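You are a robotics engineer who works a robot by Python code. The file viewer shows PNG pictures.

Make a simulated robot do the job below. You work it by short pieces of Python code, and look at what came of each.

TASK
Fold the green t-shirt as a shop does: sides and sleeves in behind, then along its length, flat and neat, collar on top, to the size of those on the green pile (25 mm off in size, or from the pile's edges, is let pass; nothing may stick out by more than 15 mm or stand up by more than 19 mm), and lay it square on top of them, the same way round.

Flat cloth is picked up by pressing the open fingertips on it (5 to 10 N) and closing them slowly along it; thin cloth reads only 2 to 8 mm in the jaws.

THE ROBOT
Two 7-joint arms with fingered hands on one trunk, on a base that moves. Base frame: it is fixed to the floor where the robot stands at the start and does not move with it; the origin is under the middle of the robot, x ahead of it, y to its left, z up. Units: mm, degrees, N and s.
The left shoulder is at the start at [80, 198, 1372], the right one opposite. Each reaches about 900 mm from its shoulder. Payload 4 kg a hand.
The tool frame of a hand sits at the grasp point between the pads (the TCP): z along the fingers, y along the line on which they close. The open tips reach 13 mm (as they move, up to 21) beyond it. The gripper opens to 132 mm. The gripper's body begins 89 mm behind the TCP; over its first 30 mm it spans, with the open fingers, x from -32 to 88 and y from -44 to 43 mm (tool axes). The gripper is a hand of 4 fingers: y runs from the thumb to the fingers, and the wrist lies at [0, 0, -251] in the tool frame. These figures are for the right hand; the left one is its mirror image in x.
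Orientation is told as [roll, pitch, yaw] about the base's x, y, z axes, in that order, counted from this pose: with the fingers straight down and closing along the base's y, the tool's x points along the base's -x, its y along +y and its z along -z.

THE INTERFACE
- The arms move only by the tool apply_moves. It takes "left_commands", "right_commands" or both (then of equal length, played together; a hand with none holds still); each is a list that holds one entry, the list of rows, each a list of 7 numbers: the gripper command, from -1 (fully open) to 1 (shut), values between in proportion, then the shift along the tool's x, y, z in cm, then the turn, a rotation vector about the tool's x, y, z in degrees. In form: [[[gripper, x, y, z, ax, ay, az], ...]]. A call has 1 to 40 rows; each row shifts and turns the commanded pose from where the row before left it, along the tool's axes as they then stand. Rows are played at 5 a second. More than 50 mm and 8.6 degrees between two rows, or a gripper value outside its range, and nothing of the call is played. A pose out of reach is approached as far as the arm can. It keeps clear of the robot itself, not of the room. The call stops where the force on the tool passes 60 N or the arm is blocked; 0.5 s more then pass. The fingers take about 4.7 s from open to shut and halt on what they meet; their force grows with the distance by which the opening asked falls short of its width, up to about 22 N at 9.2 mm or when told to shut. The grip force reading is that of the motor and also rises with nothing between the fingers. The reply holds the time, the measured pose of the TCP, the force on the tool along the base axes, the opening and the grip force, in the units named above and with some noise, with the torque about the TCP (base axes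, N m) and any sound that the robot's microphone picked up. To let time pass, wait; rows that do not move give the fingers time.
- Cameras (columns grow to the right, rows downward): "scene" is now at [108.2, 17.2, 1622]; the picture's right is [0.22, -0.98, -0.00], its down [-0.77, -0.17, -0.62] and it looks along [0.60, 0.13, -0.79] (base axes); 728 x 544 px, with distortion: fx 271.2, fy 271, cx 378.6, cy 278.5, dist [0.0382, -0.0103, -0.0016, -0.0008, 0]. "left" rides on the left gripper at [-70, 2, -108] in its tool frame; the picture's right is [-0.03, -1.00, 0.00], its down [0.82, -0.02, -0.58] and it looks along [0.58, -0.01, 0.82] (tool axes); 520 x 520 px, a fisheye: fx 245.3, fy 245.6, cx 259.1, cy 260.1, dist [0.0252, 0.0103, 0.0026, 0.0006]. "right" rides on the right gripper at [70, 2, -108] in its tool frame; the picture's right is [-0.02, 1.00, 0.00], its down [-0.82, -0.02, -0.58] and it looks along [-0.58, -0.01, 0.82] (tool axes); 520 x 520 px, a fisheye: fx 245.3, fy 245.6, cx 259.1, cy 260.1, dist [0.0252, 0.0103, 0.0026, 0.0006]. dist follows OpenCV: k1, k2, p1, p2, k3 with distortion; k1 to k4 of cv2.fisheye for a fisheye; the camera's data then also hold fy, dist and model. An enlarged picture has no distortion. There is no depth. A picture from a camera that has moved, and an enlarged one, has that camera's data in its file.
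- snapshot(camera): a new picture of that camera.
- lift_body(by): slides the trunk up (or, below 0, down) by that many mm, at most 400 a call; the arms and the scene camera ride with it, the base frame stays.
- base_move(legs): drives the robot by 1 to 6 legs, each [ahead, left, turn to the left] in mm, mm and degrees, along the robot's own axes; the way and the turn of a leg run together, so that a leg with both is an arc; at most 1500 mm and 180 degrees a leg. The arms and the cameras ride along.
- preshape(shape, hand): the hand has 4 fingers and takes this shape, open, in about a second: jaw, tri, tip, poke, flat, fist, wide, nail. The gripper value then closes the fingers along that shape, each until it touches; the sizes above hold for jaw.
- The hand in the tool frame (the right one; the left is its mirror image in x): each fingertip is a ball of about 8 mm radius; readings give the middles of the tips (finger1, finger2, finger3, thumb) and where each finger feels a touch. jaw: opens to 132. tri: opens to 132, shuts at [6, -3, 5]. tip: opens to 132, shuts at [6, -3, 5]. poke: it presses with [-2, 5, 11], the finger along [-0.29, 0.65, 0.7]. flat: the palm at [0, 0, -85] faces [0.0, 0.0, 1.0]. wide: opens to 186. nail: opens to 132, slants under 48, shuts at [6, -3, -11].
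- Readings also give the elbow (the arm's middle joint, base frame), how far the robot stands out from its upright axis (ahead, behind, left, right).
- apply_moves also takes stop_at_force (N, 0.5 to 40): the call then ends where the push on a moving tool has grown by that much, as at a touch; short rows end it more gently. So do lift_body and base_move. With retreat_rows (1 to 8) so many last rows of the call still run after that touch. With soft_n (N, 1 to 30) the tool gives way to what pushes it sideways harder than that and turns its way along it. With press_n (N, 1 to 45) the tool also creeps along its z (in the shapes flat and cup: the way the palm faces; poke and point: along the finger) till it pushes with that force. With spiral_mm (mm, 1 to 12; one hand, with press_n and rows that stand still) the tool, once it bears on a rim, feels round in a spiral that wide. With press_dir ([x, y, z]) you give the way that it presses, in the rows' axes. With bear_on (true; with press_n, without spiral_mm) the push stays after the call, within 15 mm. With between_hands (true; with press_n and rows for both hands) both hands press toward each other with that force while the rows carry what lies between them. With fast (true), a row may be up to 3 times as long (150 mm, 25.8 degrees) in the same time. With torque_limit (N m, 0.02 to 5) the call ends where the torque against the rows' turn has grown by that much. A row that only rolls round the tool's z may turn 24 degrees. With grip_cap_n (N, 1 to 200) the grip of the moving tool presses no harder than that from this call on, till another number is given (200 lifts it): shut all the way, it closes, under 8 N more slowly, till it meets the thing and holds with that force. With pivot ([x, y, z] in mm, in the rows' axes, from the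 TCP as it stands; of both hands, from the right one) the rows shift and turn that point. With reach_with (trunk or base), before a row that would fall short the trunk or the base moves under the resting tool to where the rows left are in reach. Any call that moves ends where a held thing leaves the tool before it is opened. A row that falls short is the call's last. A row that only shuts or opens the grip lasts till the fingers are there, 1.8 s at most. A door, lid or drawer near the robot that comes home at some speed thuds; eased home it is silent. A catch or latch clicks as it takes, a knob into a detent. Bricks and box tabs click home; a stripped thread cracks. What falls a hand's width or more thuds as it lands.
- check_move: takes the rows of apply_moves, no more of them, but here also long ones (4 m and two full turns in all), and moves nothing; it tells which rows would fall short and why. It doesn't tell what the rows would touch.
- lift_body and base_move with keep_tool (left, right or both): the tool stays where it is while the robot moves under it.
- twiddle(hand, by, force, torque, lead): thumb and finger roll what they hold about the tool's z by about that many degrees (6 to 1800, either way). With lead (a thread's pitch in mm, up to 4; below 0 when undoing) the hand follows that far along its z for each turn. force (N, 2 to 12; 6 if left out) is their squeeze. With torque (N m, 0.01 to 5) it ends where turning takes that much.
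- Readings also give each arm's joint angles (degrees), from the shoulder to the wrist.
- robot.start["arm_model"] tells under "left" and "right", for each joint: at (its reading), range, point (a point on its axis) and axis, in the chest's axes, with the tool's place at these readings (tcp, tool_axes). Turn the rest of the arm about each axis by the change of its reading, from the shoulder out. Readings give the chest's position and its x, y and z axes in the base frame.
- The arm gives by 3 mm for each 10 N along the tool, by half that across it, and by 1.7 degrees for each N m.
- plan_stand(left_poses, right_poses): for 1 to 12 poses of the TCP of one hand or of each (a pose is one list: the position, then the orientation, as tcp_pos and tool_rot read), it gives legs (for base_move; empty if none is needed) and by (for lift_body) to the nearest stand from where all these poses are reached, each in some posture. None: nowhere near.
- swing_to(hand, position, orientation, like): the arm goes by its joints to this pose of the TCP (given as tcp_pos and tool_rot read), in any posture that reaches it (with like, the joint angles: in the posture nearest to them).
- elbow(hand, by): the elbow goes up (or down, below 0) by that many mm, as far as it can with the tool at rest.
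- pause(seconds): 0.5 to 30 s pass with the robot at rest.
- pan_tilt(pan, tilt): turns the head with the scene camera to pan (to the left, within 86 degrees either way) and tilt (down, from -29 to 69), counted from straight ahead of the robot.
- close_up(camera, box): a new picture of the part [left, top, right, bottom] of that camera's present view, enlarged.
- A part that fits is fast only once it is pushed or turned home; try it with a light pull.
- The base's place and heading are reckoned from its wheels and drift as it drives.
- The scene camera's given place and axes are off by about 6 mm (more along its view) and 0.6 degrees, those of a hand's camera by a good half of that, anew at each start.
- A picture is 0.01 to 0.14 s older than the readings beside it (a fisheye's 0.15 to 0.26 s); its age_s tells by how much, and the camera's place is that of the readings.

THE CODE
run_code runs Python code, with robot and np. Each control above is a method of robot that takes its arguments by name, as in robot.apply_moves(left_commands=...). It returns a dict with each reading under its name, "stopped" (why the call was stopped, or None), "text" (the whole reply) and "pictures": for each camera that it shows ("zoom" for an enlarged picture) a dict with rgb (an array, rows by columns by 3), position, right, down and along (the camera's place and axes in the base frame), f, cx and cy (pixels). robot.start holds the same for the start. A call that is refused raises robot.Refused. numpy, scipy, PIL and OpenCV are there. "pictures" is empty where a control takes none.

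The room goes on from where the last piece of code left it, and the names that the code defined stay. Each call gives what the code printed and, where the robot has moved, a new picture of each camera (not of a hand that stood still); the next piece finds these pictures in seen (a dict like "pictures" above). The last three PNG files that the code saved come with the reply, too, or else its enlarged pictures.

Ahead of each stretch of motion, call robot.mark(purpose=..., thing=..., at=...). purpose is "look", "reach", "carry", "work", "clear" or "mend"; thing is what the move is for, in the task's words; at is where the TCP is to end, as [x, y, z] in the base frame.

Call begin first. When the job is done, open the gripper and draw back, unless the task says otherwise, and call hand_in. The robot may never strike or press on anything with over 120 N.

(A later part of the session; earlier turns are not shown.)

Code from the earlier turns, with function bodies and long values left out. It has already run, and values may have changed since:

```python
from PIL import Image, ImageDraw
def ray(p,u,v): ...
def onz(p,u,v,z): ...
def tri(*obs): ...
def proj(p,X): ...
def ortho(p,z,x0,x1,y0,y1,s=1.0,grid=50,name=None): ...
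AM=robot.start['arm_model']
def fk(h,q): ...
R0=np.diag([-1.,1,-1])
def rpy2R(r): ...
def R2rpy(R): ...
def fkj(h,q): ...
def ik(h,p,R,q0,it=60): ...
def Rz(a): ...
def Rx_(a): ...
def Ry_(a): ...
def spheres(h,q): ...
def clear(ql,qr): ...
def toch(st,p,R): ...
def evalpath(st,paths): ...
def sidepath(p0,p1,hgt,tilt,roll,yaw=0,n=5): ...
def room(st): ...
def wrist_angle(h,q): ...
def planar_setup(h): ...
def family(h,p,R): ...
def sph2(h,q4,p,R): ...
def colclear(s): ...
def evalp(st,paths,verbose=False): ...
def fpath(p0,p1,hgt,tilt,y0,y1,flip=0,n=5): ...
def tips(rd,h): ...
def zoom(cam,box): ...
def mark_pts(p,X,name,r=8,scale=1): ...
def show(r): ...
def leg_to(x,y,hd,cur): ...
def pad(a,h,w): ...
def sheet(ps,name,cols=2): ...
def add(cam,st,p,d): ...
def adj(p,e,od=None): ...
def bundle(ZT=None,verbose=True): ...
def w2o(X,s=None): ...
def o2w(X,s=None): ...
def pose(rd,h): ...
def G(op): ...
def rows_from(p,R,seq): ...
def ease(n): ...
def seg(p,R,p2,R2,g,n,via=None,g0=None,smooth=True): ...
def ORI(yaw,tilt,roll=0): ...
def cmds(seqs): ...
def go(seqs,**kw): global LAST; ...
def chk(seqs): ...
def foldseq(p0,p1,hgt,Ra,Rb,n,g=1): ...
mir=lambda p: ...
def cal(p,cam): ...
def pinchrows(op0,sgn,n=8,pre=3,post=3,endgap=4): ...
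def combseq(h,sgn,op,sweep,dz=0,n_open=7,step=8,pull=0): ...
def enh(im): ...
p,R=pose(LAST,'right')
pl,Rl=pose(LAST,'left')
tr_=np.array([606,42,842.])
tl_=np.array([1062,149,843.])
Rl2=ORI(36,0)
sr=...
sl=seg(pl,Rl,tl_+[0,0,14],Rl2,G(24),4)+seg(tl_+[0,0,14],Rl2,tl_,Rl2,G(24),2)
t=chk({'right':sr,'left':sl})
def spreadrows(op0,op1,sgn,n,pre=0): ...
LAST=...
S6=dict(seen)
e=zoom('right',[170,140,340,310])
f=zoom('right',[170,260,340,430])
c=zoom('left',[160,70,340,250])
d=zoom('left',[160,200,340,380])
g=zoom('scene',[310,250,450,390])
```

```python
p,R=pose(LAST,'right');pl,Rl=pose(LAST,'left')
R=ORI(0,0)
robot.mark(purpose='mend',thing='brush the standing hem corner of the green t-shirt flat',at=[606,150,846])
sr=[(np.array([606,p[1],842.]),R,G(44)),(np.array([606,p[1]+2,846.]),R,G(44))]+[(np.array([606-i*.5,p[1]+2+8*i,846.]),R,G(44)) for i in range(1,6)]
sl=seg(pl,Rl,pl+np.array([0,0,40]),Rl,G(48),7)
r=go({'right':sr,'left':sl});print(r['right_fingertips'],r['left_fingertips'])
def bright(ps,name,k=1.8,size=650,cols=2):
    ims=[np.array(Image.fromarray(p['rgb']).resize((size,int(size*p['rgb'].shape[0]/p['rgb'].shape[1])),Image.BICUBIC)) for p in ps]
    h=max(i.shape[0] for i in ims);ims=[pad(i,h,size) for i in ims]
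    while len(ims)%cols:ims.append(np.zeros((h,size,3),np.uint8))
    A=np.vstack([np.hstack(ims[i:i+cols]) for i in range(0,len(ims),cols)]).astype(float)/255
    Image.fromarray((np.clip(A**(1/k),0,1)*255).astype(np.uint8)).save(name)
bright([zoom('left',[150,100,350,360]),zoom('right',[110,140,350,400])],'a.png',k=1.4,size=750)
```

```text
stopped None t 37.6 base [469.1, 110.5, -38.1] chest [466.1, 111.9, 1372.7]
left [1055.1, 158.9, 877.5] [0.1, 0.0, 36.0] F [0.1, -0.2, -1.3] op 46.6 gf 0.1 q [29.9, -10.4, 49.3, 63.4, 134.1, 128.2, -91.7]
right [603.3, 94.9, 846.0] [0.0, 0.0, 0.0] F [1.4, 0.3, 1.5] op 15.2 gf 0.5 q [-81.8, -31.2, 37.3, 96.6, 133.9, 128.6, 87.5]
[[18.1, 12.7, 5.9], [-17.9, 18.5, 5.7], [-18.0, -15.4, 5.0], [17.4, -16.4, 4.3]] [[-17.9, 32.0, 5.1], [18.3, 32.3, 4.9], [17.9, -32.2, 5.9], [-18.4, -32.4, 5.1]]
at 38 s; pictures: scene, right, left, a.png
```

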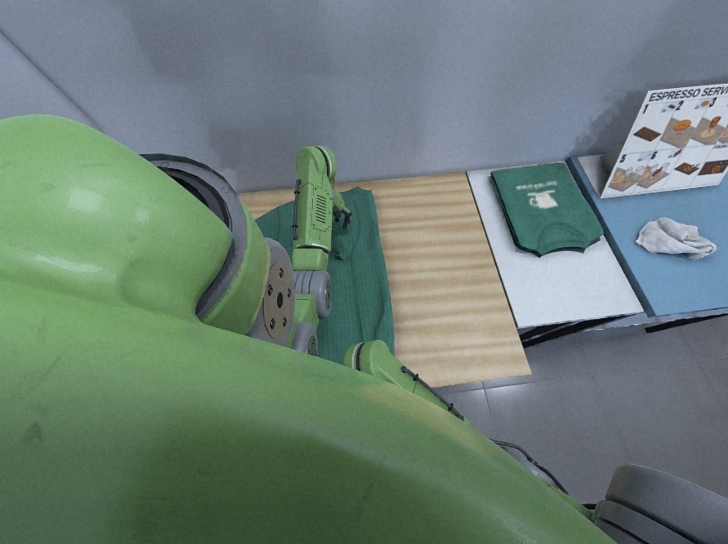

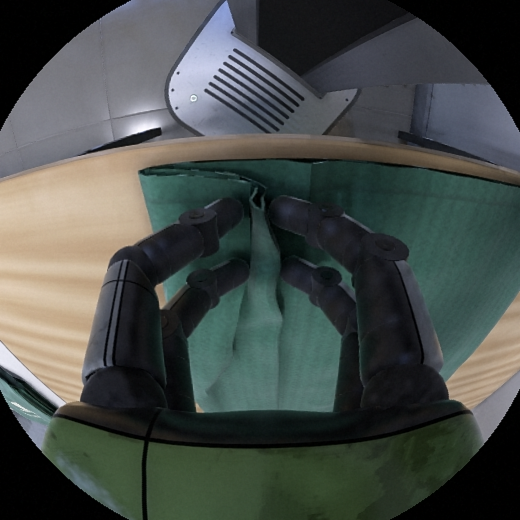

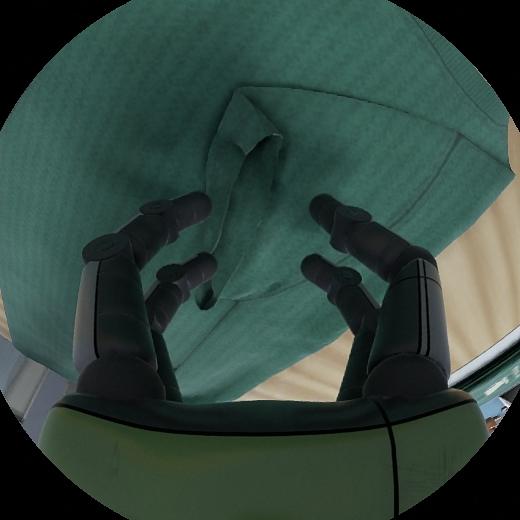

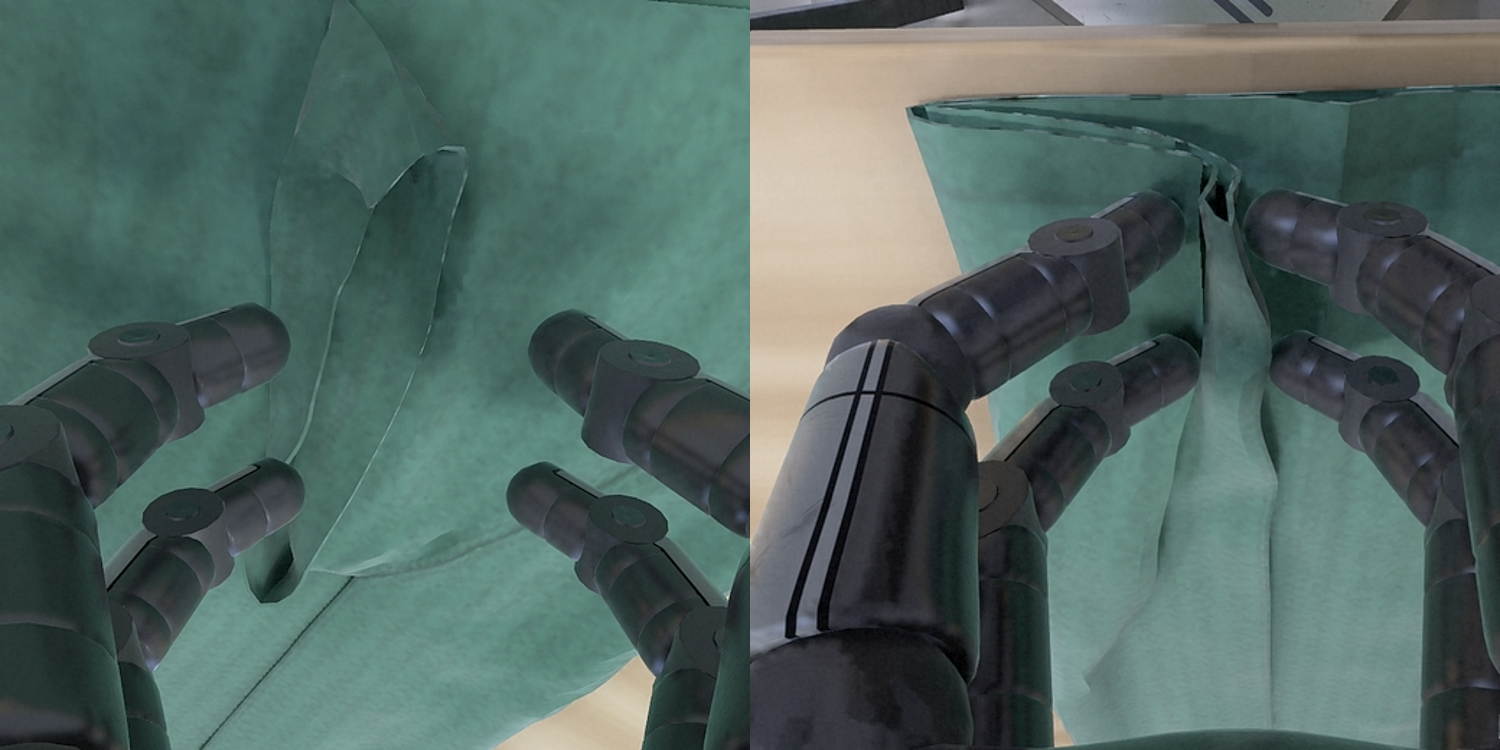

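```python
S7=dict(seen);print(LAST['text'])
ortho(cal(S7['right'],'right'),825,535,835,-30,300,s=3,grid=50,name='b.png');
g=zoom('scene',[300,170,480,400]);ortho(cal(g,'scene'),826,600,1300,-100,300,s=1.5,grid=50,name='c.png');
ortho(cal(S7['left'],'left'),828,900,1220,-20,330,s=3,grid=50,name='a.png');
```

```text
t: 37.6
left_tcp_pos: [1055.1, 158.9, 877.5]
left_tool_rot: [0.1, 0.0, 36.0]
left_wrist_force: [0.1, -0.2, -1.3]
left_torque: [0.06, 0.27, -0.02]
left_opening: 46.6
left_gripper_force: 0.1
left_shape: jaw
left_fingertips: [[-17.9, 32.0, 5.1], [18.3, 32.3, 4.9], [17.9, -32.2, 5.9], [-18.4, -32.4, 5.1]]
left_joint angles: [29.9, -10.4, 49.3, 63.4, 134.1, 128.2, -91.7]
left_elbow: [751.0, 203.0, 1100.0]
right_tcp_pos: [603.3, 94.9, 846.0]
right_tool_rot: [0.0, 0.0, 0.0]
right_wrist_force: [1.4, 0.3, 1.5]
right_torque: [-0.01, 0.19, 0.0]
right_opening: 15.2
right_gripper_force: 0.5
right_shape: jaw
right_fingertips: [[18.1, 12.7, 5.9], [-17.9, 18.5, 5.7], [-18.0, -15.4, 5.0], [17.4, -16.4, 4.3]]
right_joint angles: [-81.8, -31.2, 37.3, 96.6, 133.9, 128.6, 87.5]
right_elbow: [381.0, -116.0, 1066.0]
left joints allow a turn about the tool's z of: [90.0, -270.0]
right joints allow a turn about the tool's z of: [90.0, -270.0]
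trunk travel left (down, up): [-782.0, 58.0]
robot x, y, heading: [469.1, 110.5, -38.1]
stands out: [510.0, 280.0, 500.0, 360.0]
chest position: [466.1, 111.9, 1372.7]
chest axes: [[0.7859, -0.6183, -0.001], [0.6183, 0.7859, -0.001], [0.0014, 0.0001, 1.0]]
head pan, tilt: [29.9, 66.0]
at 38 s; pictures: b.png, c.png, a.png
```

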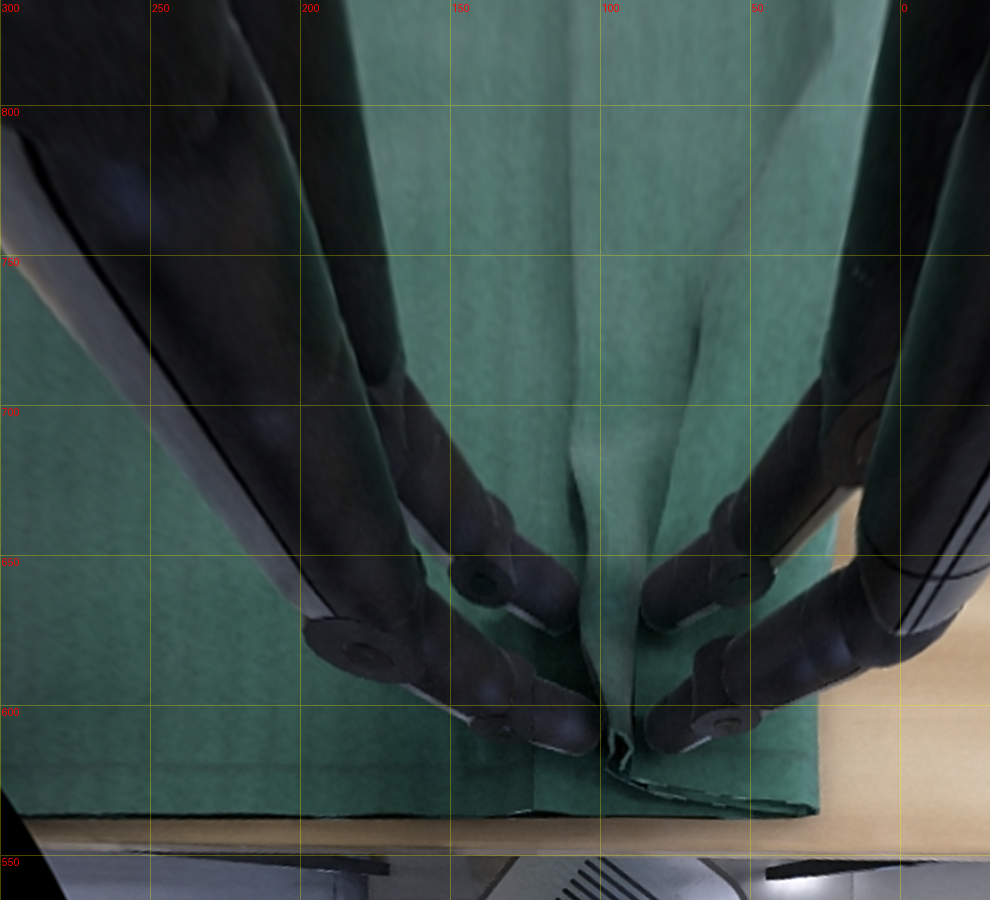

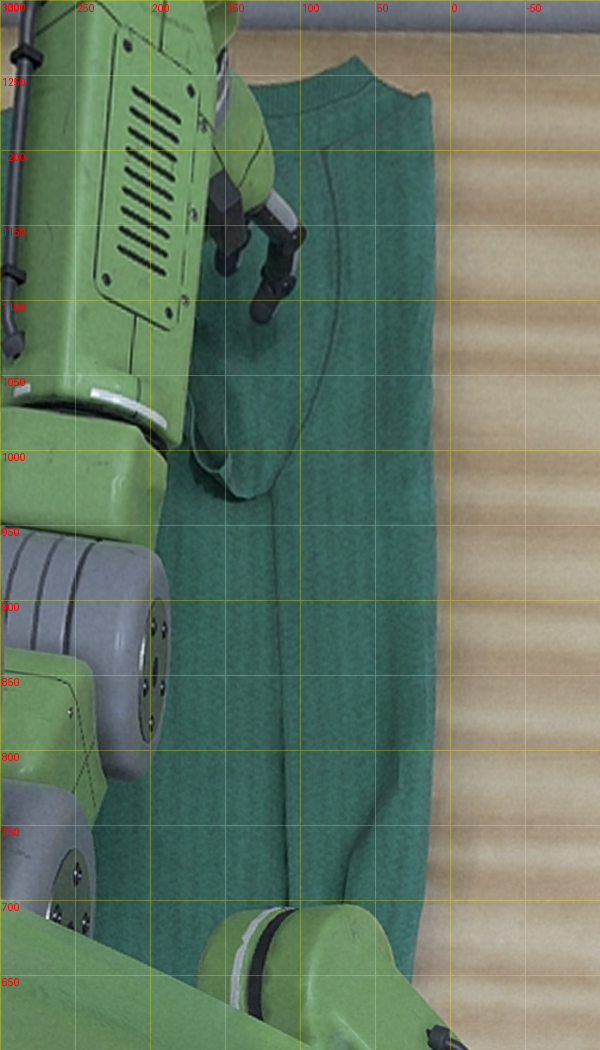

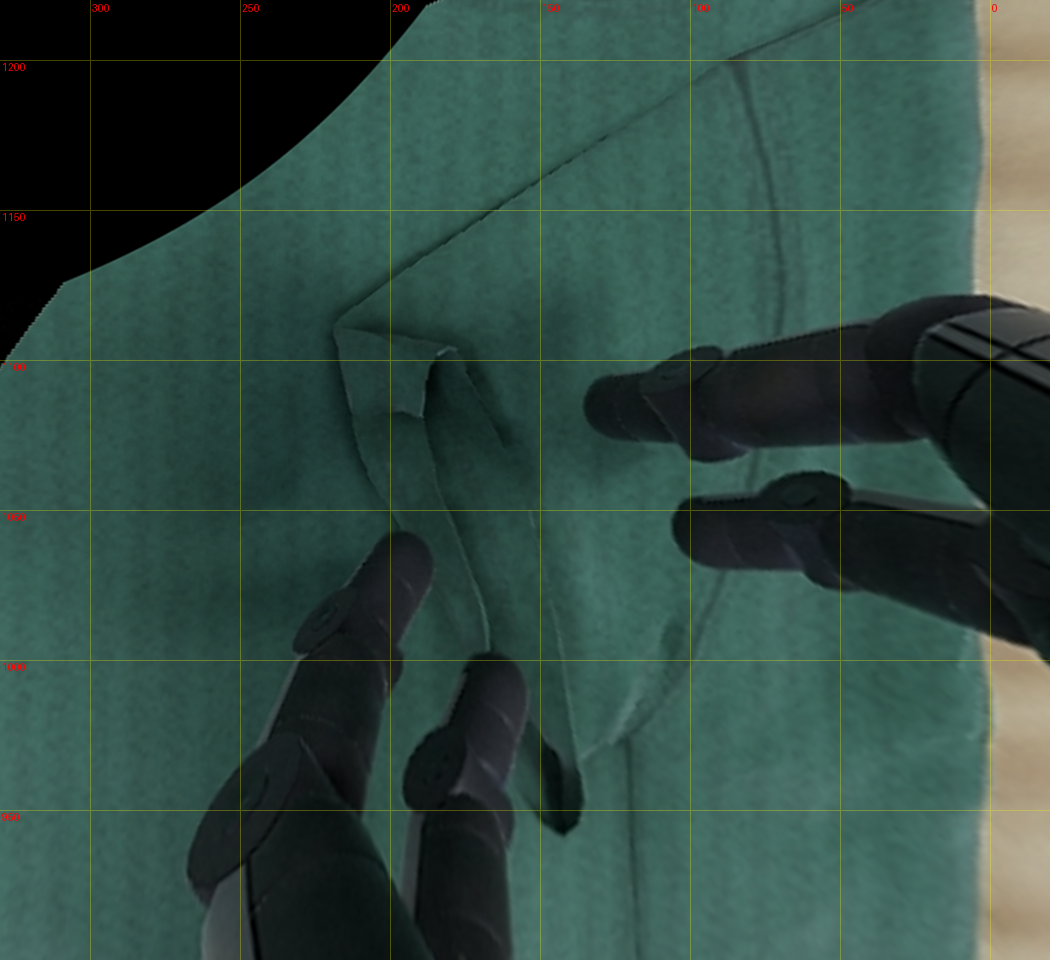

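```python
p,R=pose(LAST,'right');pl,Rl=pose(LAST,'left')
R=ORI(0,0);Rl=ORI(36,0);dl=Rl[:,1].copy();cl=np.array([dl[1],-dl[0],0])
st_=np.array([1020,116,844.])+dl*31
robot.mark(purpose='mend',thing='brush the cuff and hem corner of the green t-shirt flat',at=(st_+dl*45).tolist())
sl=seg(pl,Rl,st_,Rl,G(46.6),5,via=st_+[0,0,35])+[(st_+dl*9*i,Rl,G(46.6)) for i in range(1,6)]
sr=[(p,R,G(80))]*10
r=go({'right':sr,'left':sl});print(r['right_fingertips'],r['left_fingertips'])
bright([zoom('left',[130,60,370,360]),zoom('right',[110,140,350,400])],'a.png',k=1.4,size=750)
```

```text
stopped None t 40.1 base [469.1, 110.5, -38.1] chest [465.2, 112.0, 1372.8]
left [974.7, 177.1, 844.4] [0.0, 0.0, 36.0] F [1.6, -2.0, 0.6] op 46.2 gf 0.1 q [31.1, -27.0, 49.2, 77.3, 137.0, 123.6, -89.9]
right [602.7, 94.9, 845.5] [0.1, 0.0, 0.0] F [0.8, 0.6, 0.2] op 79.5 gf 0.1 q [-81.7, -31.2, 37.1, 96.6, 134.1, 128.4, 87.6]
[[18.6, 48.1, 4.5], [-17.8, 47.9, 5.4], [-17.6, -48.3, 4.6], [17.5, -48.0, 5.6]] [[-18.0, 31.1, 5.0], [18.3, 32.3, 4.9], [17.9, -32.2, 5.9], [-18.4, -32.4, 5.1]]
at 40 s; pictures: scene, right, left, a.png
```

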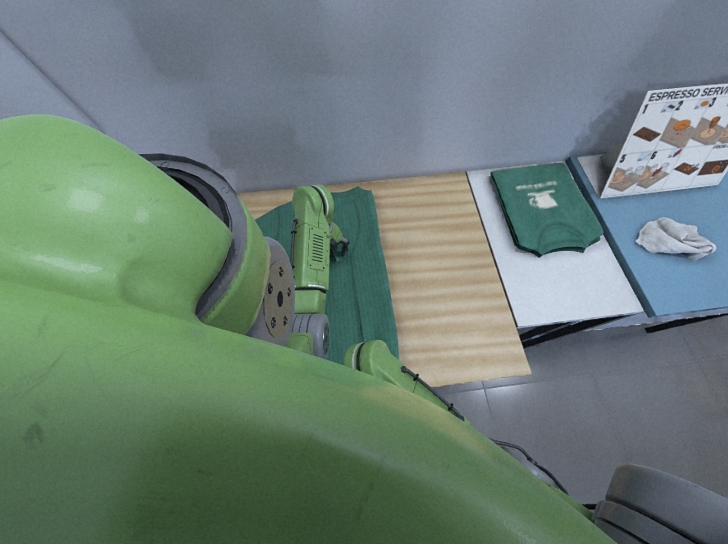

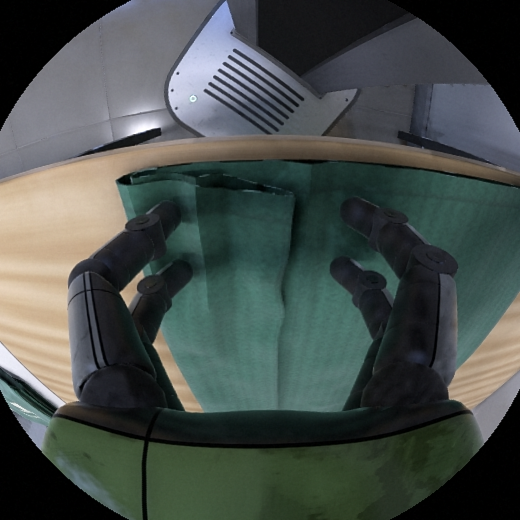

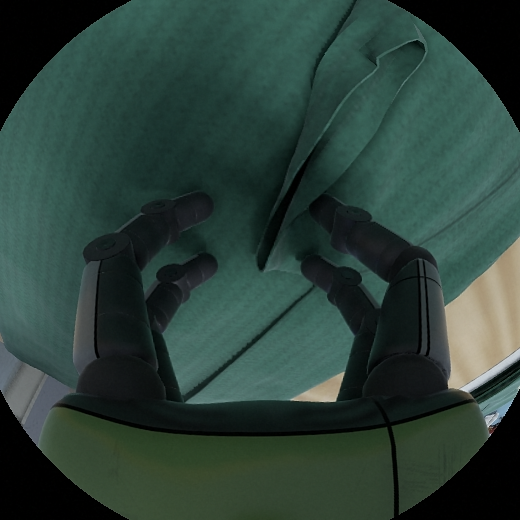

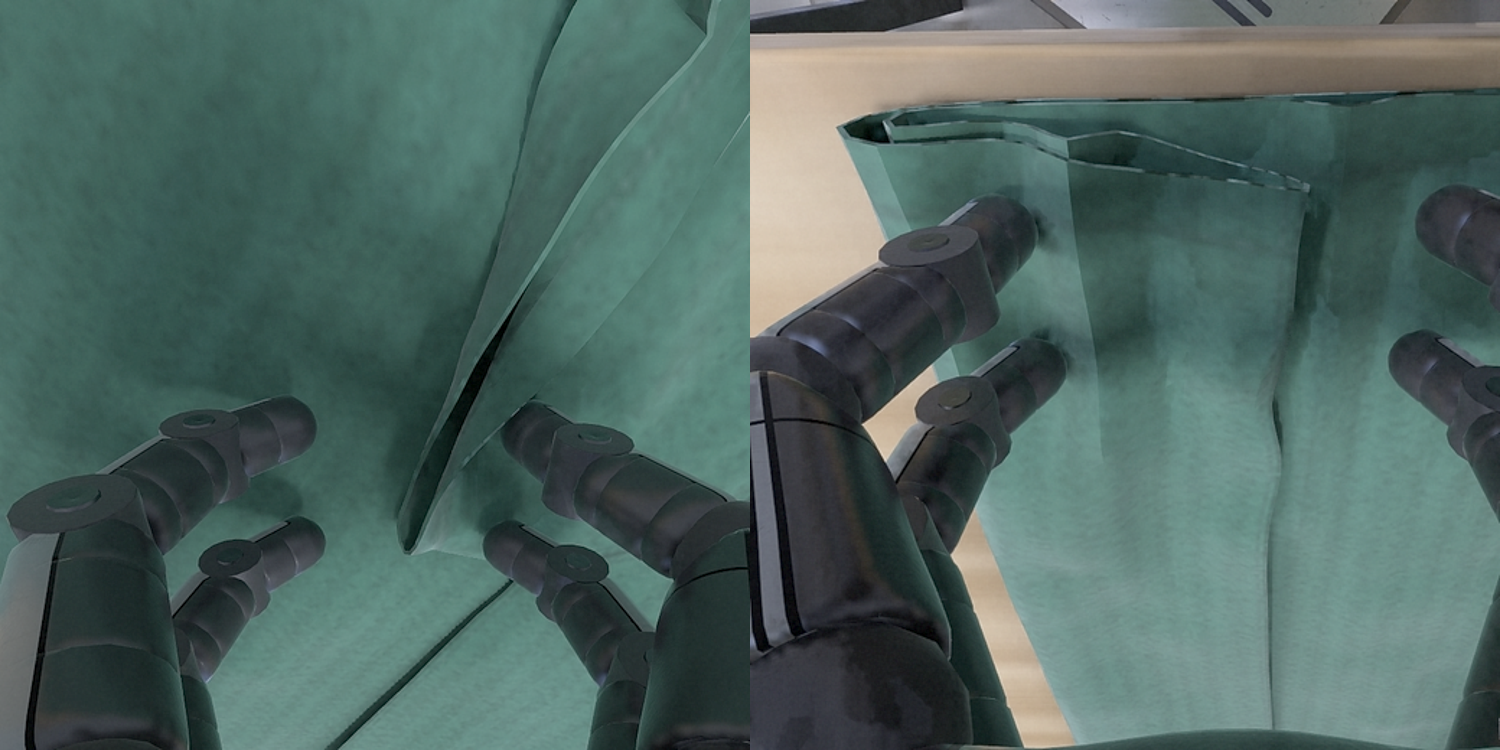

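```python
S8=dict(seen)
ortho(cal(S8['right'],'right'),826,535,835,-30,300,s=3,grid=50,name='b.png');
pl,_=pose(LAST,'left');pl[2]=844
robot.mark(purpose='mend',thing='brush the cuff of the green t-shirt flat',at=(pl+cl*60+dl*18).tolist())
sl=[(pl+cl*10*i+dl*18*(1-(1-i/6)**2),Rl,G(46.6)) for i in range(1,7)]
r=go({'left':sl})
bright([zoom('left',[130,60,400,360])],'a.png',k=1.4,size=750,cols=1)
```

```text
stopped None t 41.7 base [469.1, 110.5, -38.1] chest [466.0, 112.0, 1372.8]
left [1013.1, 227.1, 844.4] [0.1, 0.1, 35.9] F [-1.5, -0.7, 0.5] op 46.2 gf 0.0 q [39.7, -19.6, 48.4, 70.1, 137.5, 122.7, -98.0]
right [603.2, 95.0, 845.4] [0.1, 0.0, 0.0] F [0.9, 0.4, 0.1] op 79.5 gf 0.0 q [-81.8, -31.2, 37.1, 96.6, 134.1, 128.4, 87.6]
at 42 s; pictures: scene, left, b.png, a.png
```

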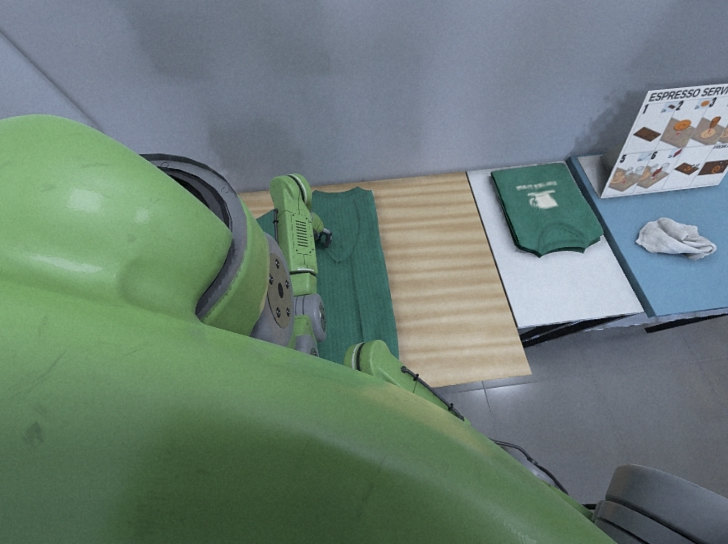

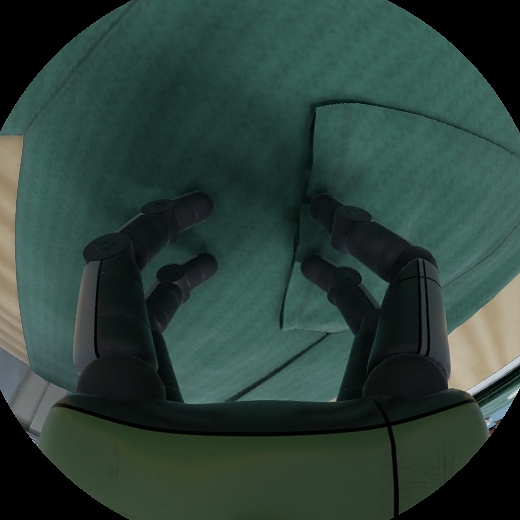

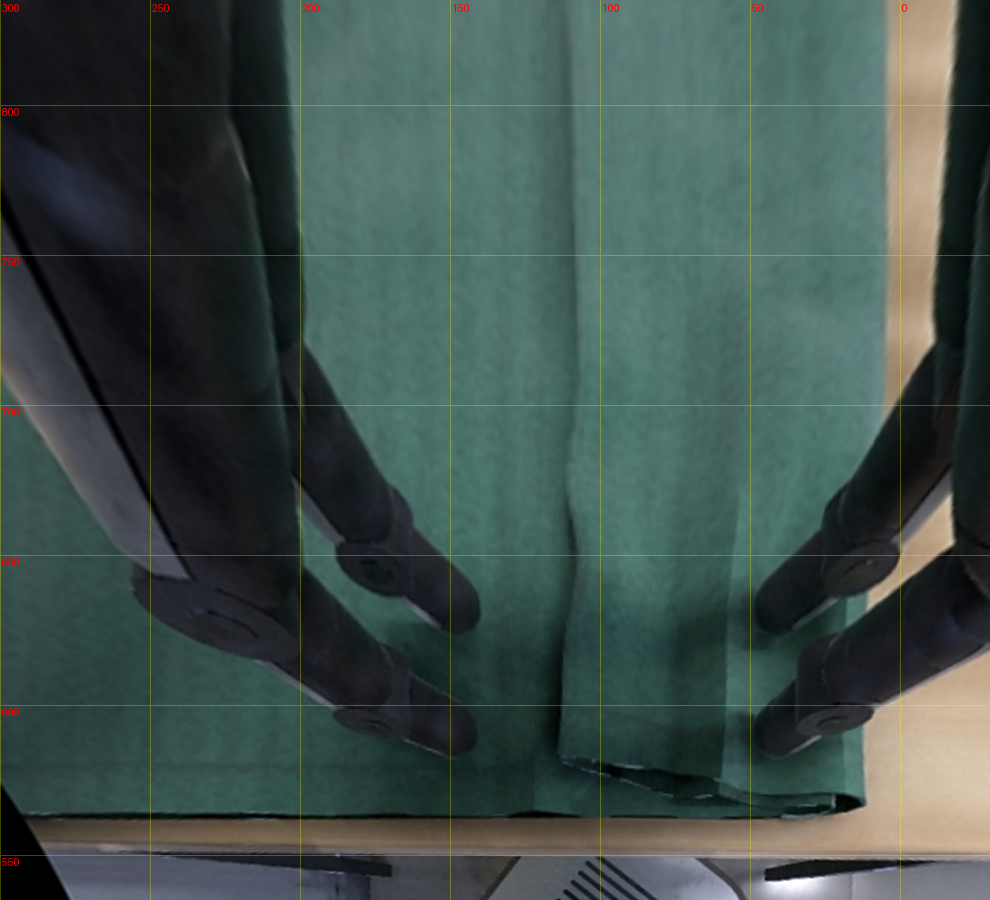

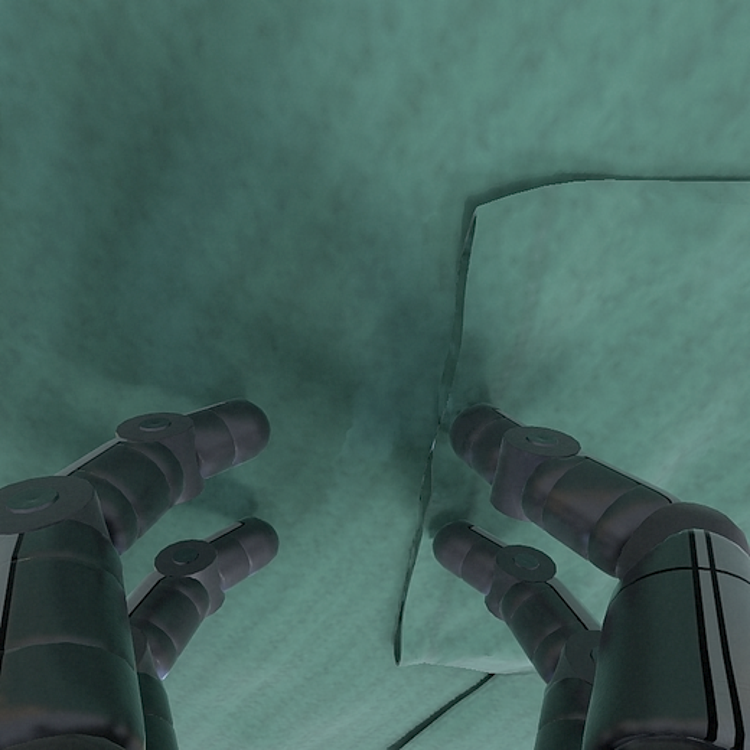

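```python
def sidefold(p0,p1,hgt,yaw0,yaw1,t0,t1,roll,n,g=1):
    o=[]
    for t in np.arange(1,n+1)/n:
        s=(1-np.cos(np.pi*t))/2*0.5+t*0.5
        k=0.55*np.sin(np.pi*s)+0.45*(1-abs(2*s-1))
        u=np.clip((t-0.25)/0.75,0,1);u=u*u*(3-2*u)*.5+u*.5
        o.append((np.array(p0)+(np.array(p1)-p0)*s+np.array([0,0,hgt*k]),Rz(yaw0+(yaw1-yaw0)*s)@Rx_(roll*u)@Ry_(-(t0+(t1-t0)*s))@R0,g))
    return o
for st in [(457,180,38,0),(457,180,38,40),(440,170,45,0),(440,170,45,40),(470,190,30,0),(430,150,52,30)]:
  for rn,tn in((0,0),(30,0),(45,0),(30,15),(45,15),(60,15)):
    near=[(np.array([590,350,835.]),R0,1)]+sidefold(np.array([590,350,835.]),[590,220,850],50,0,0,0,tn,rn,6)
    far=[(np.array([1092,480,840.]),ORI(33,12),1)]+sidefold(np.array([1092,480,840.]),[1092,90,862],160,33,-30,12,10,60,6)
    print(st,np.round(room(st)),rn,tn,evalp(st,{'left':[(a,b) for a,b,g in near],'right':[(a,b) for a,b,g in far]}))
print(far[-1][1][:,2],near[-1][1][:,2])
```

```text
(457, 180, 38, 0) [ 56. 170.] 0 0 (np.float64(52.20520181439184), 6)
(457, 180, 38, 0) [ 56. 170.] 30 0 (np.float64(-32.010283501069324), 4)
(457, 180, 38, 0) [ 56. 170.] 45 0 (-999, 0)
(457, 180, 38, 0) [ 56. 170.] 30 15 (np.float64(1.901275004357018), 6)
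(457, 180, 38, 0) [ 56. 170.] 45 15 (-999, 0)
(457, 180, 38, 0) [ 56. 170.] 60 15 (-999, 0)
(457, 180, 38, 40) [ 56. 170.] 0 0 (np.float64(60.182540639686565), 5)
(457, 180, 38, 40) [ 56. 170.] 30 0 (np.float64(-7.94776183568527), 5)
(457, 180, 38, 40) [ 56. 170.] 45 0 (np.float64(-12.90409251298901), 1)
(457, 180, 38, 40) [ 56. 170.] 30 15 (np.float64(1.940019642047588), 5)
(457, 180, 38, 40) [ 56. 170.] 45 15 (-999, 0)
(457, 180, 38, 40) [ 56. 170.] 60 15 (np.float64(-38.01325870357965), 2)
(440, 170, 45, 0) [ 56. 175.] 0 0 (np.float64(45.1099835003061), 7)
(440, 170, 45, 0) [ 56. 175.] 30 0 (np.float64(-31.792980974477032), 6)
(440, 170, 45, 0) [ 56. 175.] 45 0 (np.float64(-30.30428558218773), 1)
(440, 170, 45, 0) [ 56. 175.] 30 15 (np.float64(8.04750351675014), 7)
(440, 170, 45, 0) [ 56. 175.] 45 15 (np.float64(-25.93726113719764), 4)
(440, 170, 45, 0) [ 56. 175.] 60 15 (np.float64(-38.981319226767255), 1)
(440, 170, 45, 40) [ 56. 175.] 0 0 (np.float64(63.46998664036738), 5)
(440, 170, 45, 40) [ 56. 175.] 30 0 (np.float64(-9.049443482504458), 5)
(440, 170, 45, 40) [ 56. 175.] 45 0 (np.float64(-12.302002142342474), 3)
(440, 170, 45, 40) [ 56. 175.] 30 15 (np.float64(8.085544303870364), 5)
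(440, 170, 45, 40) [ 56. 175.] 45 15 (np.float64(-25.910823527437092), 5)
(440, 170, 45, 40) [ 56. 175.] 60 15 (np.float64(-40.51075524605338), 3)
(470, 190, 30, 0) [ 63. 155.] 0 0 (np.float64(57.91433845813758), 5)
(470, 190, 30, 0) [ 63. 155.] 30 0 (np.float64(-30.46992171271542), 3)
(470, 190, 30, 0) [ 63. 155.] 45 0 (-999, 0)
(470, 190, 30, 0) [ 63. 155.] 30 15 (np.float64(0.3573490489076221), 5)
(470, 190, 30, 0) [ 63. 155.] 45 15 (np.float64(-21.88659531494697), 1)
(470, 190, 30, 0) [ 63. 155.] 60 15 (-999, 0)
(430, 150, 52, 30) [ 51. 145.] 0 0 (np.float64(57.820674540622804), 6)
(430, 150, 52, 30) [ 51. 145.] 30 0 (np.float64(-15.135506273260631), 6)
(430, 150, 52, 30) [ 51. 145.] 45 0 (np.float64(-13.966103073470734), 5)
(430, 150, 52, 30) [ 51. 145.] 30 15 (np.float64(16.44135897231085), 6)
(430, 150, 52, 30) [ 51. 145.] 45 15 (np.float64(-23.10048420667475), 6)
(430, 150, 52, 30) [ 51. 145.] 60 15 (np.float64(-43.297296718028065), 3)
[ 0.576818    0.65178173 -0.49240388] [ 0.25881905  0.8365163  -0.48296291]
at 42 s; pictures: none, as the robot has not moved
```

```python
def rebase(p,R,stn,stc):
    M=Rz(stc[2]-stn[2]);return M@(np.array(p)-[stn[0],stn[1],0])+[stc[0],stc[1],0],M@R
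stc=(466,112,-38.1);stn=(*w2o([452,178,0])[:2],38.0)
pL,RL=rebase(w2o([590,345,935]),ORI(0,0),stn,stc);pR,RR=rebase(w2o([1070,475,950]),ORI(33,12),stn,stc)
print(pL,pR,stn)
p,R=pose(LAST,'right');pl,Rl=pose(LAST,'left');u=np.array([0,0,30.])
sr=seg(p,R,p+u,R,G(79.5),2,smooth=False)+seg(p+u,R,pR,RR,G(30),22,via=[640,-260,960],g0=G(79))
sl=seg(pl,Rl,pl+u,Rl,G(46.2),2,smooth=False)+seg(pl+u,Rl,pL,RL,G(30),22,via=[900,60,960],g0=G(46))
sq={'right':sr,'left':sl}
t=chk(sq);print(evalp((466,112,-38.1,0),{h:[(a,b) for a,b,g in sq[h][1::2]] for h in sq}))
```

```text
[660.7568528   17.11708116 935.        ] [ 899.93291216 -418.88155717  950.        ] (np.float64(461.34665454110035), np.float64(180.7756769235629), 38.0)
every row is in reach
left fingertips at the last pose, as now bent (base frame): [[696.0, 6.0, 929.0], [688.0, 41.0, 928.0], [626.0, 25.0, 927.0], [635.0, -10.0, 928.0]]
right fingertips at the last pose, as now bent (base frame): [[921.0, -372.0, 944.0], [947.0, -396.0, 952.0], [882.0, -466.0, 952.0], [856.0, -442.0, 944.0]]
(np.float64(-25.930957670296316), 8)
at 42 s; pictures: scene
```

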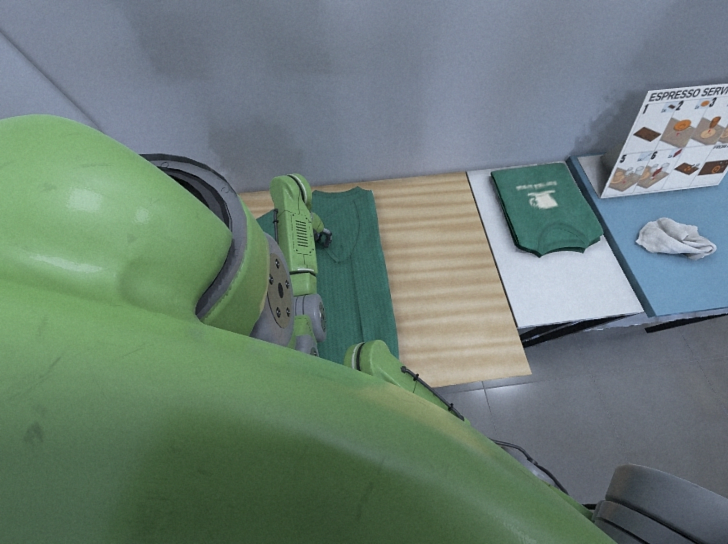

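```python
print(evalp((466,112,-38.1,0),{h:[(a,b) for a,b,g in sq[h][1::2]] for h in sq},True))
```

```text
0 right 23 [-82. -63.  94.  58.  89.] [-82.   3. -25. 136. 114.] 85
0 left 19 [ 39. -36.  91.  33.  89.] [ 39.  18. -25. 119. 113.] 57
  arm-arm 26
1 right 23 [-76. -66.  89.  68.  91.] [-76.   0. -25. 141. 115.] 92
1 left 19 [ 37. -39.  90.  41.  91.] [ 37.  15. -21. 121. 115.] 49
  arm-arm 51
2 right 21 [-66. -66.  80.  82.  95.] [-66.  -6. -20. 143. 116.] 94
2 left 19 [ 33. -45.  93.  45.  93.] [ 33.  15. -26. 128. 117.] 31
  arm-arm 96
3 right 18 [-51. -66.  76.  89.  97.] [-51. -15.  -4. 139. 117.] 85
3 left 13 [ 28. -51.  92.  54.  96.] [ 28. -15.  27. 105. 117.] -9
  arm-arm 152
4 right 15 [-35. -66.  80.  87.  97.] [-35. -24.  17. 127. 117.] 63
4 left 12 [ 21. -57.  91.  64.  98.] [ 21. -24.  36. 105. 117.] -22
  arm-arm 214
5 right 16 [-22. -66.  94.  71.  93.] [-22. -21.  24. 119. 117.] 44
5 left 12 [ 13. -66.  94.  69.  98.] [ 13. -33.  44. 105. 117.] -26
  arm-arm 245
6 right 14 [-13. -51.  92.  61.  95.] [-13. -12.  25. 110. 117.] 33
6 left 10 [  3. -66.  85.  83. 102.] [  3. -39.  47. 109. 117.] -6
  arm-arm 238
7 right 20 [ -8. -36.  93.  43.  92.] [ -8.  21. -20. 124. 117.] 68
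7 left 8 [ -9. -66.  78.  93. 105.] [ -9. -45.  50. 111. 116.] 19
  arm-arm 227
8 right 17 [ -6. -18.  86.  32.  90.] [ -6.  30. -21. 113. 113.] 98
8 left 8 [-21. -66.  74.  98. 106.] [-21. -45.  46. 116. 117.] 42
  arm-arm 197
9 right 14 [-5.  0. 66. 36. 92.] [ -5.  39. -23. 101. 107.] 137
9 left 8 [-33. -66.  71. 101. 106.] [-33. -45.  43. 119. 117.] 62
  arm-arm 158
10 right 11 [-5. 15. 47. 41. 92.] [ -5.  45. -22.  89. 101.] 159
10 left 8 [-42. -66.  71. 101. 106.] [-42. -45.  43. 119. 117.] 78
  arm-arm 125
11 right 10 [-6. 24. 39. 38. 89.] [ -6.  51. -24.  81.  97.] 180
11 left 9 [-49. -66.  71. 100. 105.] [-49. -42.  39. 121. 117.] 87
  arm-arm 114
(np.float64(-25.930957670296316), 8)
at 42 s; pictures: none, as the robot has not moved
```

```python
robot.mark(purpose='clear',thing='green t-shirt, right side folded',at=pR.tolist())
r=go(sq)
if r['stopped'] is None:
    cur=r['robot x, y, heading'];lg=leg_to(stn[0]+2,stn[1],stn[2],cur);print(lg)
    robot.mark(purpose='reach',thing='green t-shirt: left hem corner and left sleeve',at=w2o([1070,475,950]).tolist())
    S9=robot.snapshot(camera='scene')['pictures']['scene']
    LAST=r=robot.base_move(legs=[lg]);show(r)
    LAST=r=robot.pan_tilt(pan=-25,tilt=66);show(r)
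```

```text
stopped stopped in row 12 (right hand): the arm was blocked; the commanded pose is now the measured one t 45.2 base [469.1, 110.5, -38.1] chest [465.1, 111.5, 1369.5]
left [913.0, 120.2, 923.3] [0.4, -0.6, -5.3] F [1.6, 0.1, -1.7] op 40.0 gf 0.0 q [17.5, -43.4, 64.9, 88.6, 124.6, 141.2, -129.6]
right [662.0, -143.4, 925.2] [-0.6, -4.6, -15.8] F [0.7, 1.9, -0.7] op 59.9 gf 0.1 q [-28.1, -45.8, 56.3, 101.8, 126.7, 137.6, 43.2]
at 45 s; hardest press of base, trunk or arm so far: 52 N; pictures: scene, right, left
```

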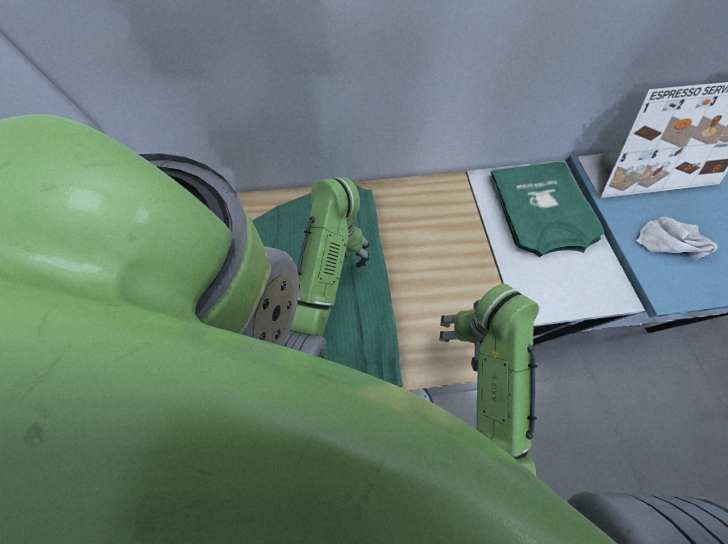

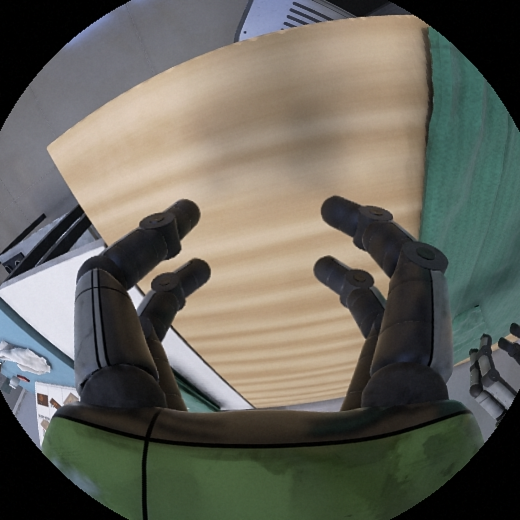

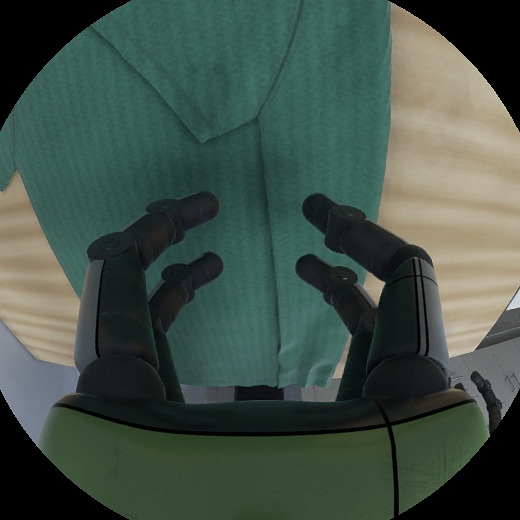

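```python
print(LAST['text'])
for h in('left','right'):
    x,R,P,Ax=fkj(h,LAST[h+'_joint angles']);print(h,np.round(P),colclear(spheres(h,LAST[h+'_joint angles'])))
print([np.round(s[0]) for s in sq['right'][9:13]],[np.round(s[0]) for s in sq['left'][9:13]])
for q in ([33.7,-18.8,42.9,75.7,137.6,100.6,-87.1],[31.1,-27.0,49.2,77.3,137.0,123.6,-89.9],AM['left']['at']):print(np.round(fkj('left',q)[2][2:4]),colclear(spheres('left',q)))
a=zoom('left',[190,330,330,440]);bright([a,zoom('scene',[220,200,420,400]),zoom('right',[380,250,520,440])],'a.png',k=1.2,size=520,cols=3)
```

```text
t: 45.2
left_tcp_pos: [913.0, 120.2, 923.3]
left_tool_rot: [0.4, -0.6, -5.3]
left_wrist_force: [1.6, 0.1, -1.7]
left_torque: [0.0, 0.36, -0.11]
left_opening: 40.0
left_gripper_force: 0.0
left_shape: jaw
left_fingertips: [[-17.8, 28.1, 4.4], [17.8, 28.2, 4.5], [17.6, -28.4, 4.6], [-17.3, -28.5, 4.1]]
left_joint angles: [17.5, -43.4, 64.9, 88.6, 124.6, 141.2, -129.6]
left_elbow: [630.0, 225.0, 1105.0]
right_tcp_pos: [662.0, -143.4, 925.2]
right_tool_rot: [-0.6, -4.6, -15.8]
right_wrist_force: [0.7, 1.9, -0.7]
right_torque: [-0.27, 0.08, 0.03]
right_opening: 59.9
right_gripper_force: 0.1
right_shape: jaw
right_fingertips: [[17.7, 38.2, 4.9], [-18.5, 38.0, 4.5], [-18.0, -38.0, 4.2], [18.1, -37.6, 4.8]]
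right_joint angles: [-28.1, -45.8, 56.3, 101.8, 126.7, 137.6, 43.2]
right_elbow: [351.0, -83.0, 1094.0]
left joints allow a turn about the tool's z of: [0.0, -320.0]
right joints allow a turn about the tool's z of: [150.0, -220.0]
the left upper arm leant on something, up to 54 N
trunk travel left (down, up): [-779.0, 61.0]
robot x, y, heading: [469.1, 110.5, -38.1]
stands out: [430.0, 280.0, 350.0, 330.0]
chest position: [465.1, 111.5, 1369.5]
chest axes: [[0.7859, -0.6183, -0.0006], [0.6183, 0.7859, -0.0003], [0.0007, -0.0002, 1.0]]
head pan, tilt: [29.9, 66.0]
hardest press of base, trunk or arm so far: 52 N
stops so far: 1
stopped in row 12 (right hand): the arm was blocked; the commanded pose is now the measured one
left [[  79.  197.  100.]
 [  79.  197.    0.]
 [ -31.  163. -122.]
 [  60.  191. -265.]
 [ 159.  223. -265.]
 [ 345.  281. -194.]
 [ 345.  282. -264.]] -28.096206056178765
right [[  79. -198.  100.]
 [  79. -198.    0.]
 [ -27. -254. -117.]
 [  31. -223. -276.]
 [ 123. -174. -272.]
 [ 292.  -84. -193.]
 [ 298.  -82. -263.]] 54.64788536310415
[array([ 650., -114.,  920.]), array([ 664., -147.,  926.]), array([ 679., -179.,  932.]), array([ 696., -211.,  936.])] [array([927., 132., 918.]), array([909., 118., 924.]), array([889., 104., 928.]), array([868.,  91., 932.])]
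[[  34.  167. -159.]
 [ 118.  224. -297.]] 29.337754611089963
[[  14.  158. -149.]
 [  97.  208. -291.]] 7.13241978474754
[[ -68.  202.  -81.]
 [  49.  198. -206.]] 5.0
at 45 s; hardest press of base, trunk or arm so far: 52 N; pictures: a.png
```

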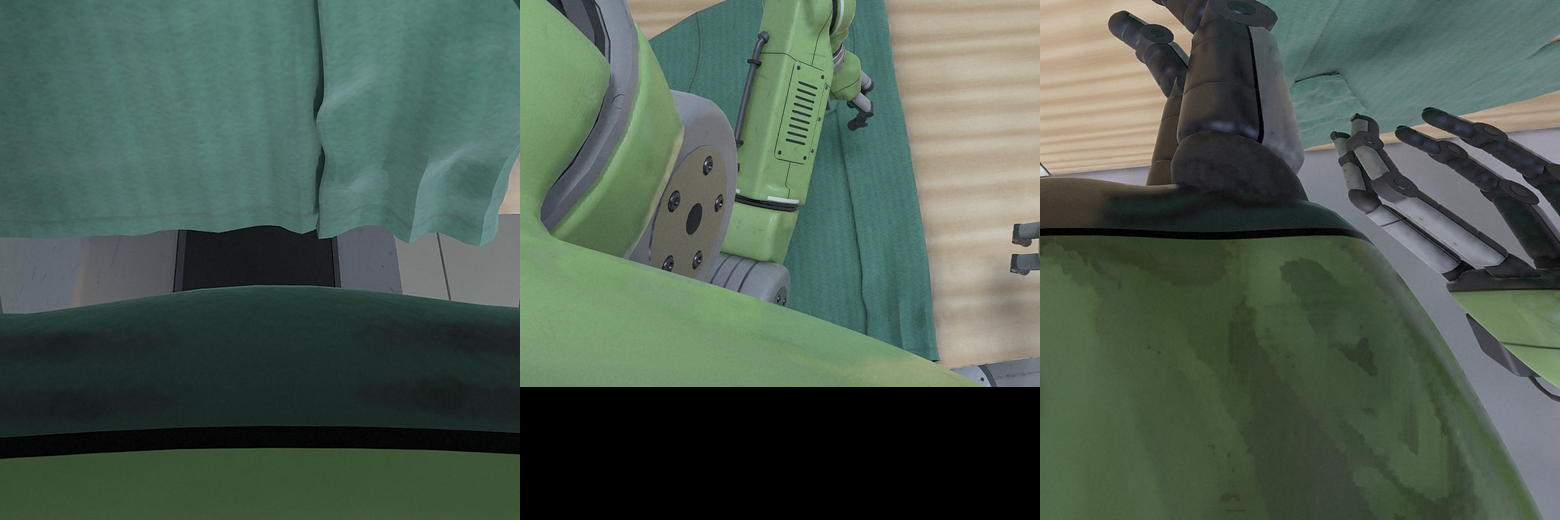

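```python
def curst():
    c=LAST['chest position'];a=LAST['chest axes'][0];return (c[0],c[1],np.degrees(np.arctan2(a[1],a[0])),c[2]-1372)
def predict(sq,st=None,verbose=False,q0=None):
    st=st or curst();q={h:np.array(LAST[h+'_joint angles']) for h in('left','right')} if q0 is None else dict(q0)
    n=max(len(s) for s in sq.values());out=[]
    for i in range(n):
        wc=1e9;em=0
        for h in sq:
            p,R=toch(st,sq[h][i][0],sq[h][i][1]);q[h],e=ik(h,p,R,q[h],it=25);em=max(em,e)
            F=family(h,p,R)
            if F:wc=min(wc,colclear(sph2(h,F[0],p,R)))
        aa,cc=clear(q['left'],q['right'])
        zmin=min((spheres(h,q[h])[:16,2]-spheres(h,q[h])[:16,3]).min() for h in q)+1372+st[3]
        out.append((aa,cc,wc,em,zmin))
        if verbose:print(i,np.round(out[-1]),np.round(q['left']),np.round(q['right']))
    o=np.array(out);print('arm-arm %.0f column %.0f (worst posture %.0f) ikerr %.0f lowest link %.0f'%(o[:,0].min(),o[:,1].min(),o[:,2].min(),o[:,3].max(),o[:,4].min()))
    return o,q
p,R=pose(LAST,'right');pl,Rl=pose(LAST,'left')
sq={'right':seg(p,R,pR,RR,G(30),16,via=[760,-330,950],g0=G(60)),'left':seg(pl,Rl,pL,RL,G(30),16,via=[900,-60,935],g0=G(40))}
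chk(sq);predict(sq,verbose=True);
```

```text
every row is in reach
left fingertips at the last pose, as now bent (base frame): [[692.0, 7.0, 930.0], [684.0, 42.0, 930.0], [628.0, 28.0, 930.0], [638.0, -7.0, 930.0]]
right fingertips at the last pose, as now bent (base frame): [[914.0, -380.0, 944.0], [939.0, -404.0, 951.0], [887.0, -459.0, 951.0], [862.0, -435.0, 944.0]]
0 [ 236.  -24.  -38.    0. 1034.] [  15.  -43.   65.   88.  124.  141. -130.] [-26. -45.  57. 100. 127. 138.  42.]
1 [ 238.  -19.  -31.    0. 1033.] [  13.  -42.   65.   87.  124.  142. -130.] [-23. -43.  58.  98. 127. 138.  40.]
2 [ 239.  -13.  -23.    0. 1033.] [   9.  -41.   66.   86.  124.  142. -131.] [-20. -40.  58.  95. 127. 138.  38.]
3 [ 234.   -7.  -14.    0. 1033.] [   6.  -41.   66.   85.  124.  142. -132.] [-17. -36.  59.  91. 127. 138.  37.]
4 [ 224.   -0.   -5.    0. 1033.] [   2.  -40.   67.   84.  124.  142. -133.] [-14. -32.  59.  87. 127. 138.  36.]
5 [ 215.    7.    5.    0. 1035.] [  -2.  -41.   67.   84.  124.  142. -135.] [-12. -26.  58.  83. 128. 137.  37.]
6 [ 207.   14.   14.    0. 1037.] [  -6.  -42.   68.   84.  124.  142. -137.] [-10. -21.  56.  79. 128. 136.  38.]
7 [ 202.   21.   23.    0. 1041.] [ -10.  -43.   69.   85.  124.  142. -139.] [ -8. -14.  54.  74. 130. 134.  40.]
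8 [ 191.   30.   30.    0. 1046.] [ -14.  -46.   69.   87.  124.  142. -140.] [ -7.  -8.  51.  70. 131. 132.  42.]
9 [ 179.   39.   39.    0. 1052.] [ -19.  -48.   69.   89.  124.  142. -141.] [ -7.  -2.  48.  66. 133. 129.  45.]
10 [ 167.   47.   47.    0. 1056.] [ -24.  -51.   69.   92.  125.  142. -141.] [ -6.   5.  44.  62. 134. 126.  49.]
11 [ 151.   55.   56.    0. 1058.] [ -29.  -54.   68.   95.  125.  141. -141.] [ -6.  10.  41.  59. 136. 123.  52.]
12 [ 136.   63.   63.    0. 1059.] [ -34.  -57.   67.   99.  125.  141. -139.] [ -6.  16.  37.  55. 138. 120.  56.]
13 [ 129.   72.   72.    0. 1060.] [ -40.  -59.   66.  101.  126.  140. -137.] [ -6.  21.  34.  52. 139. 117.  59.]
14 [ 122.   81.   82.    0. 1061.] [ -45.  -60.   65.  104.  126.  140. -135.] [ -6.  24.  31.  49. 140. 114.  62.]
15 [ 120.   87.   87.    0. 1062.] [ -49.  -61.   64.  105.  126.  140. -133.] [ -6.  27.  29.  48. 141. 113.  63.]
arm-arm 120 column -24 (worst posture -38) ikerr 0 lowest link 1033
at 45 s; hardest press of base, trunk or arm so far: 52 N; pictures: scene
```

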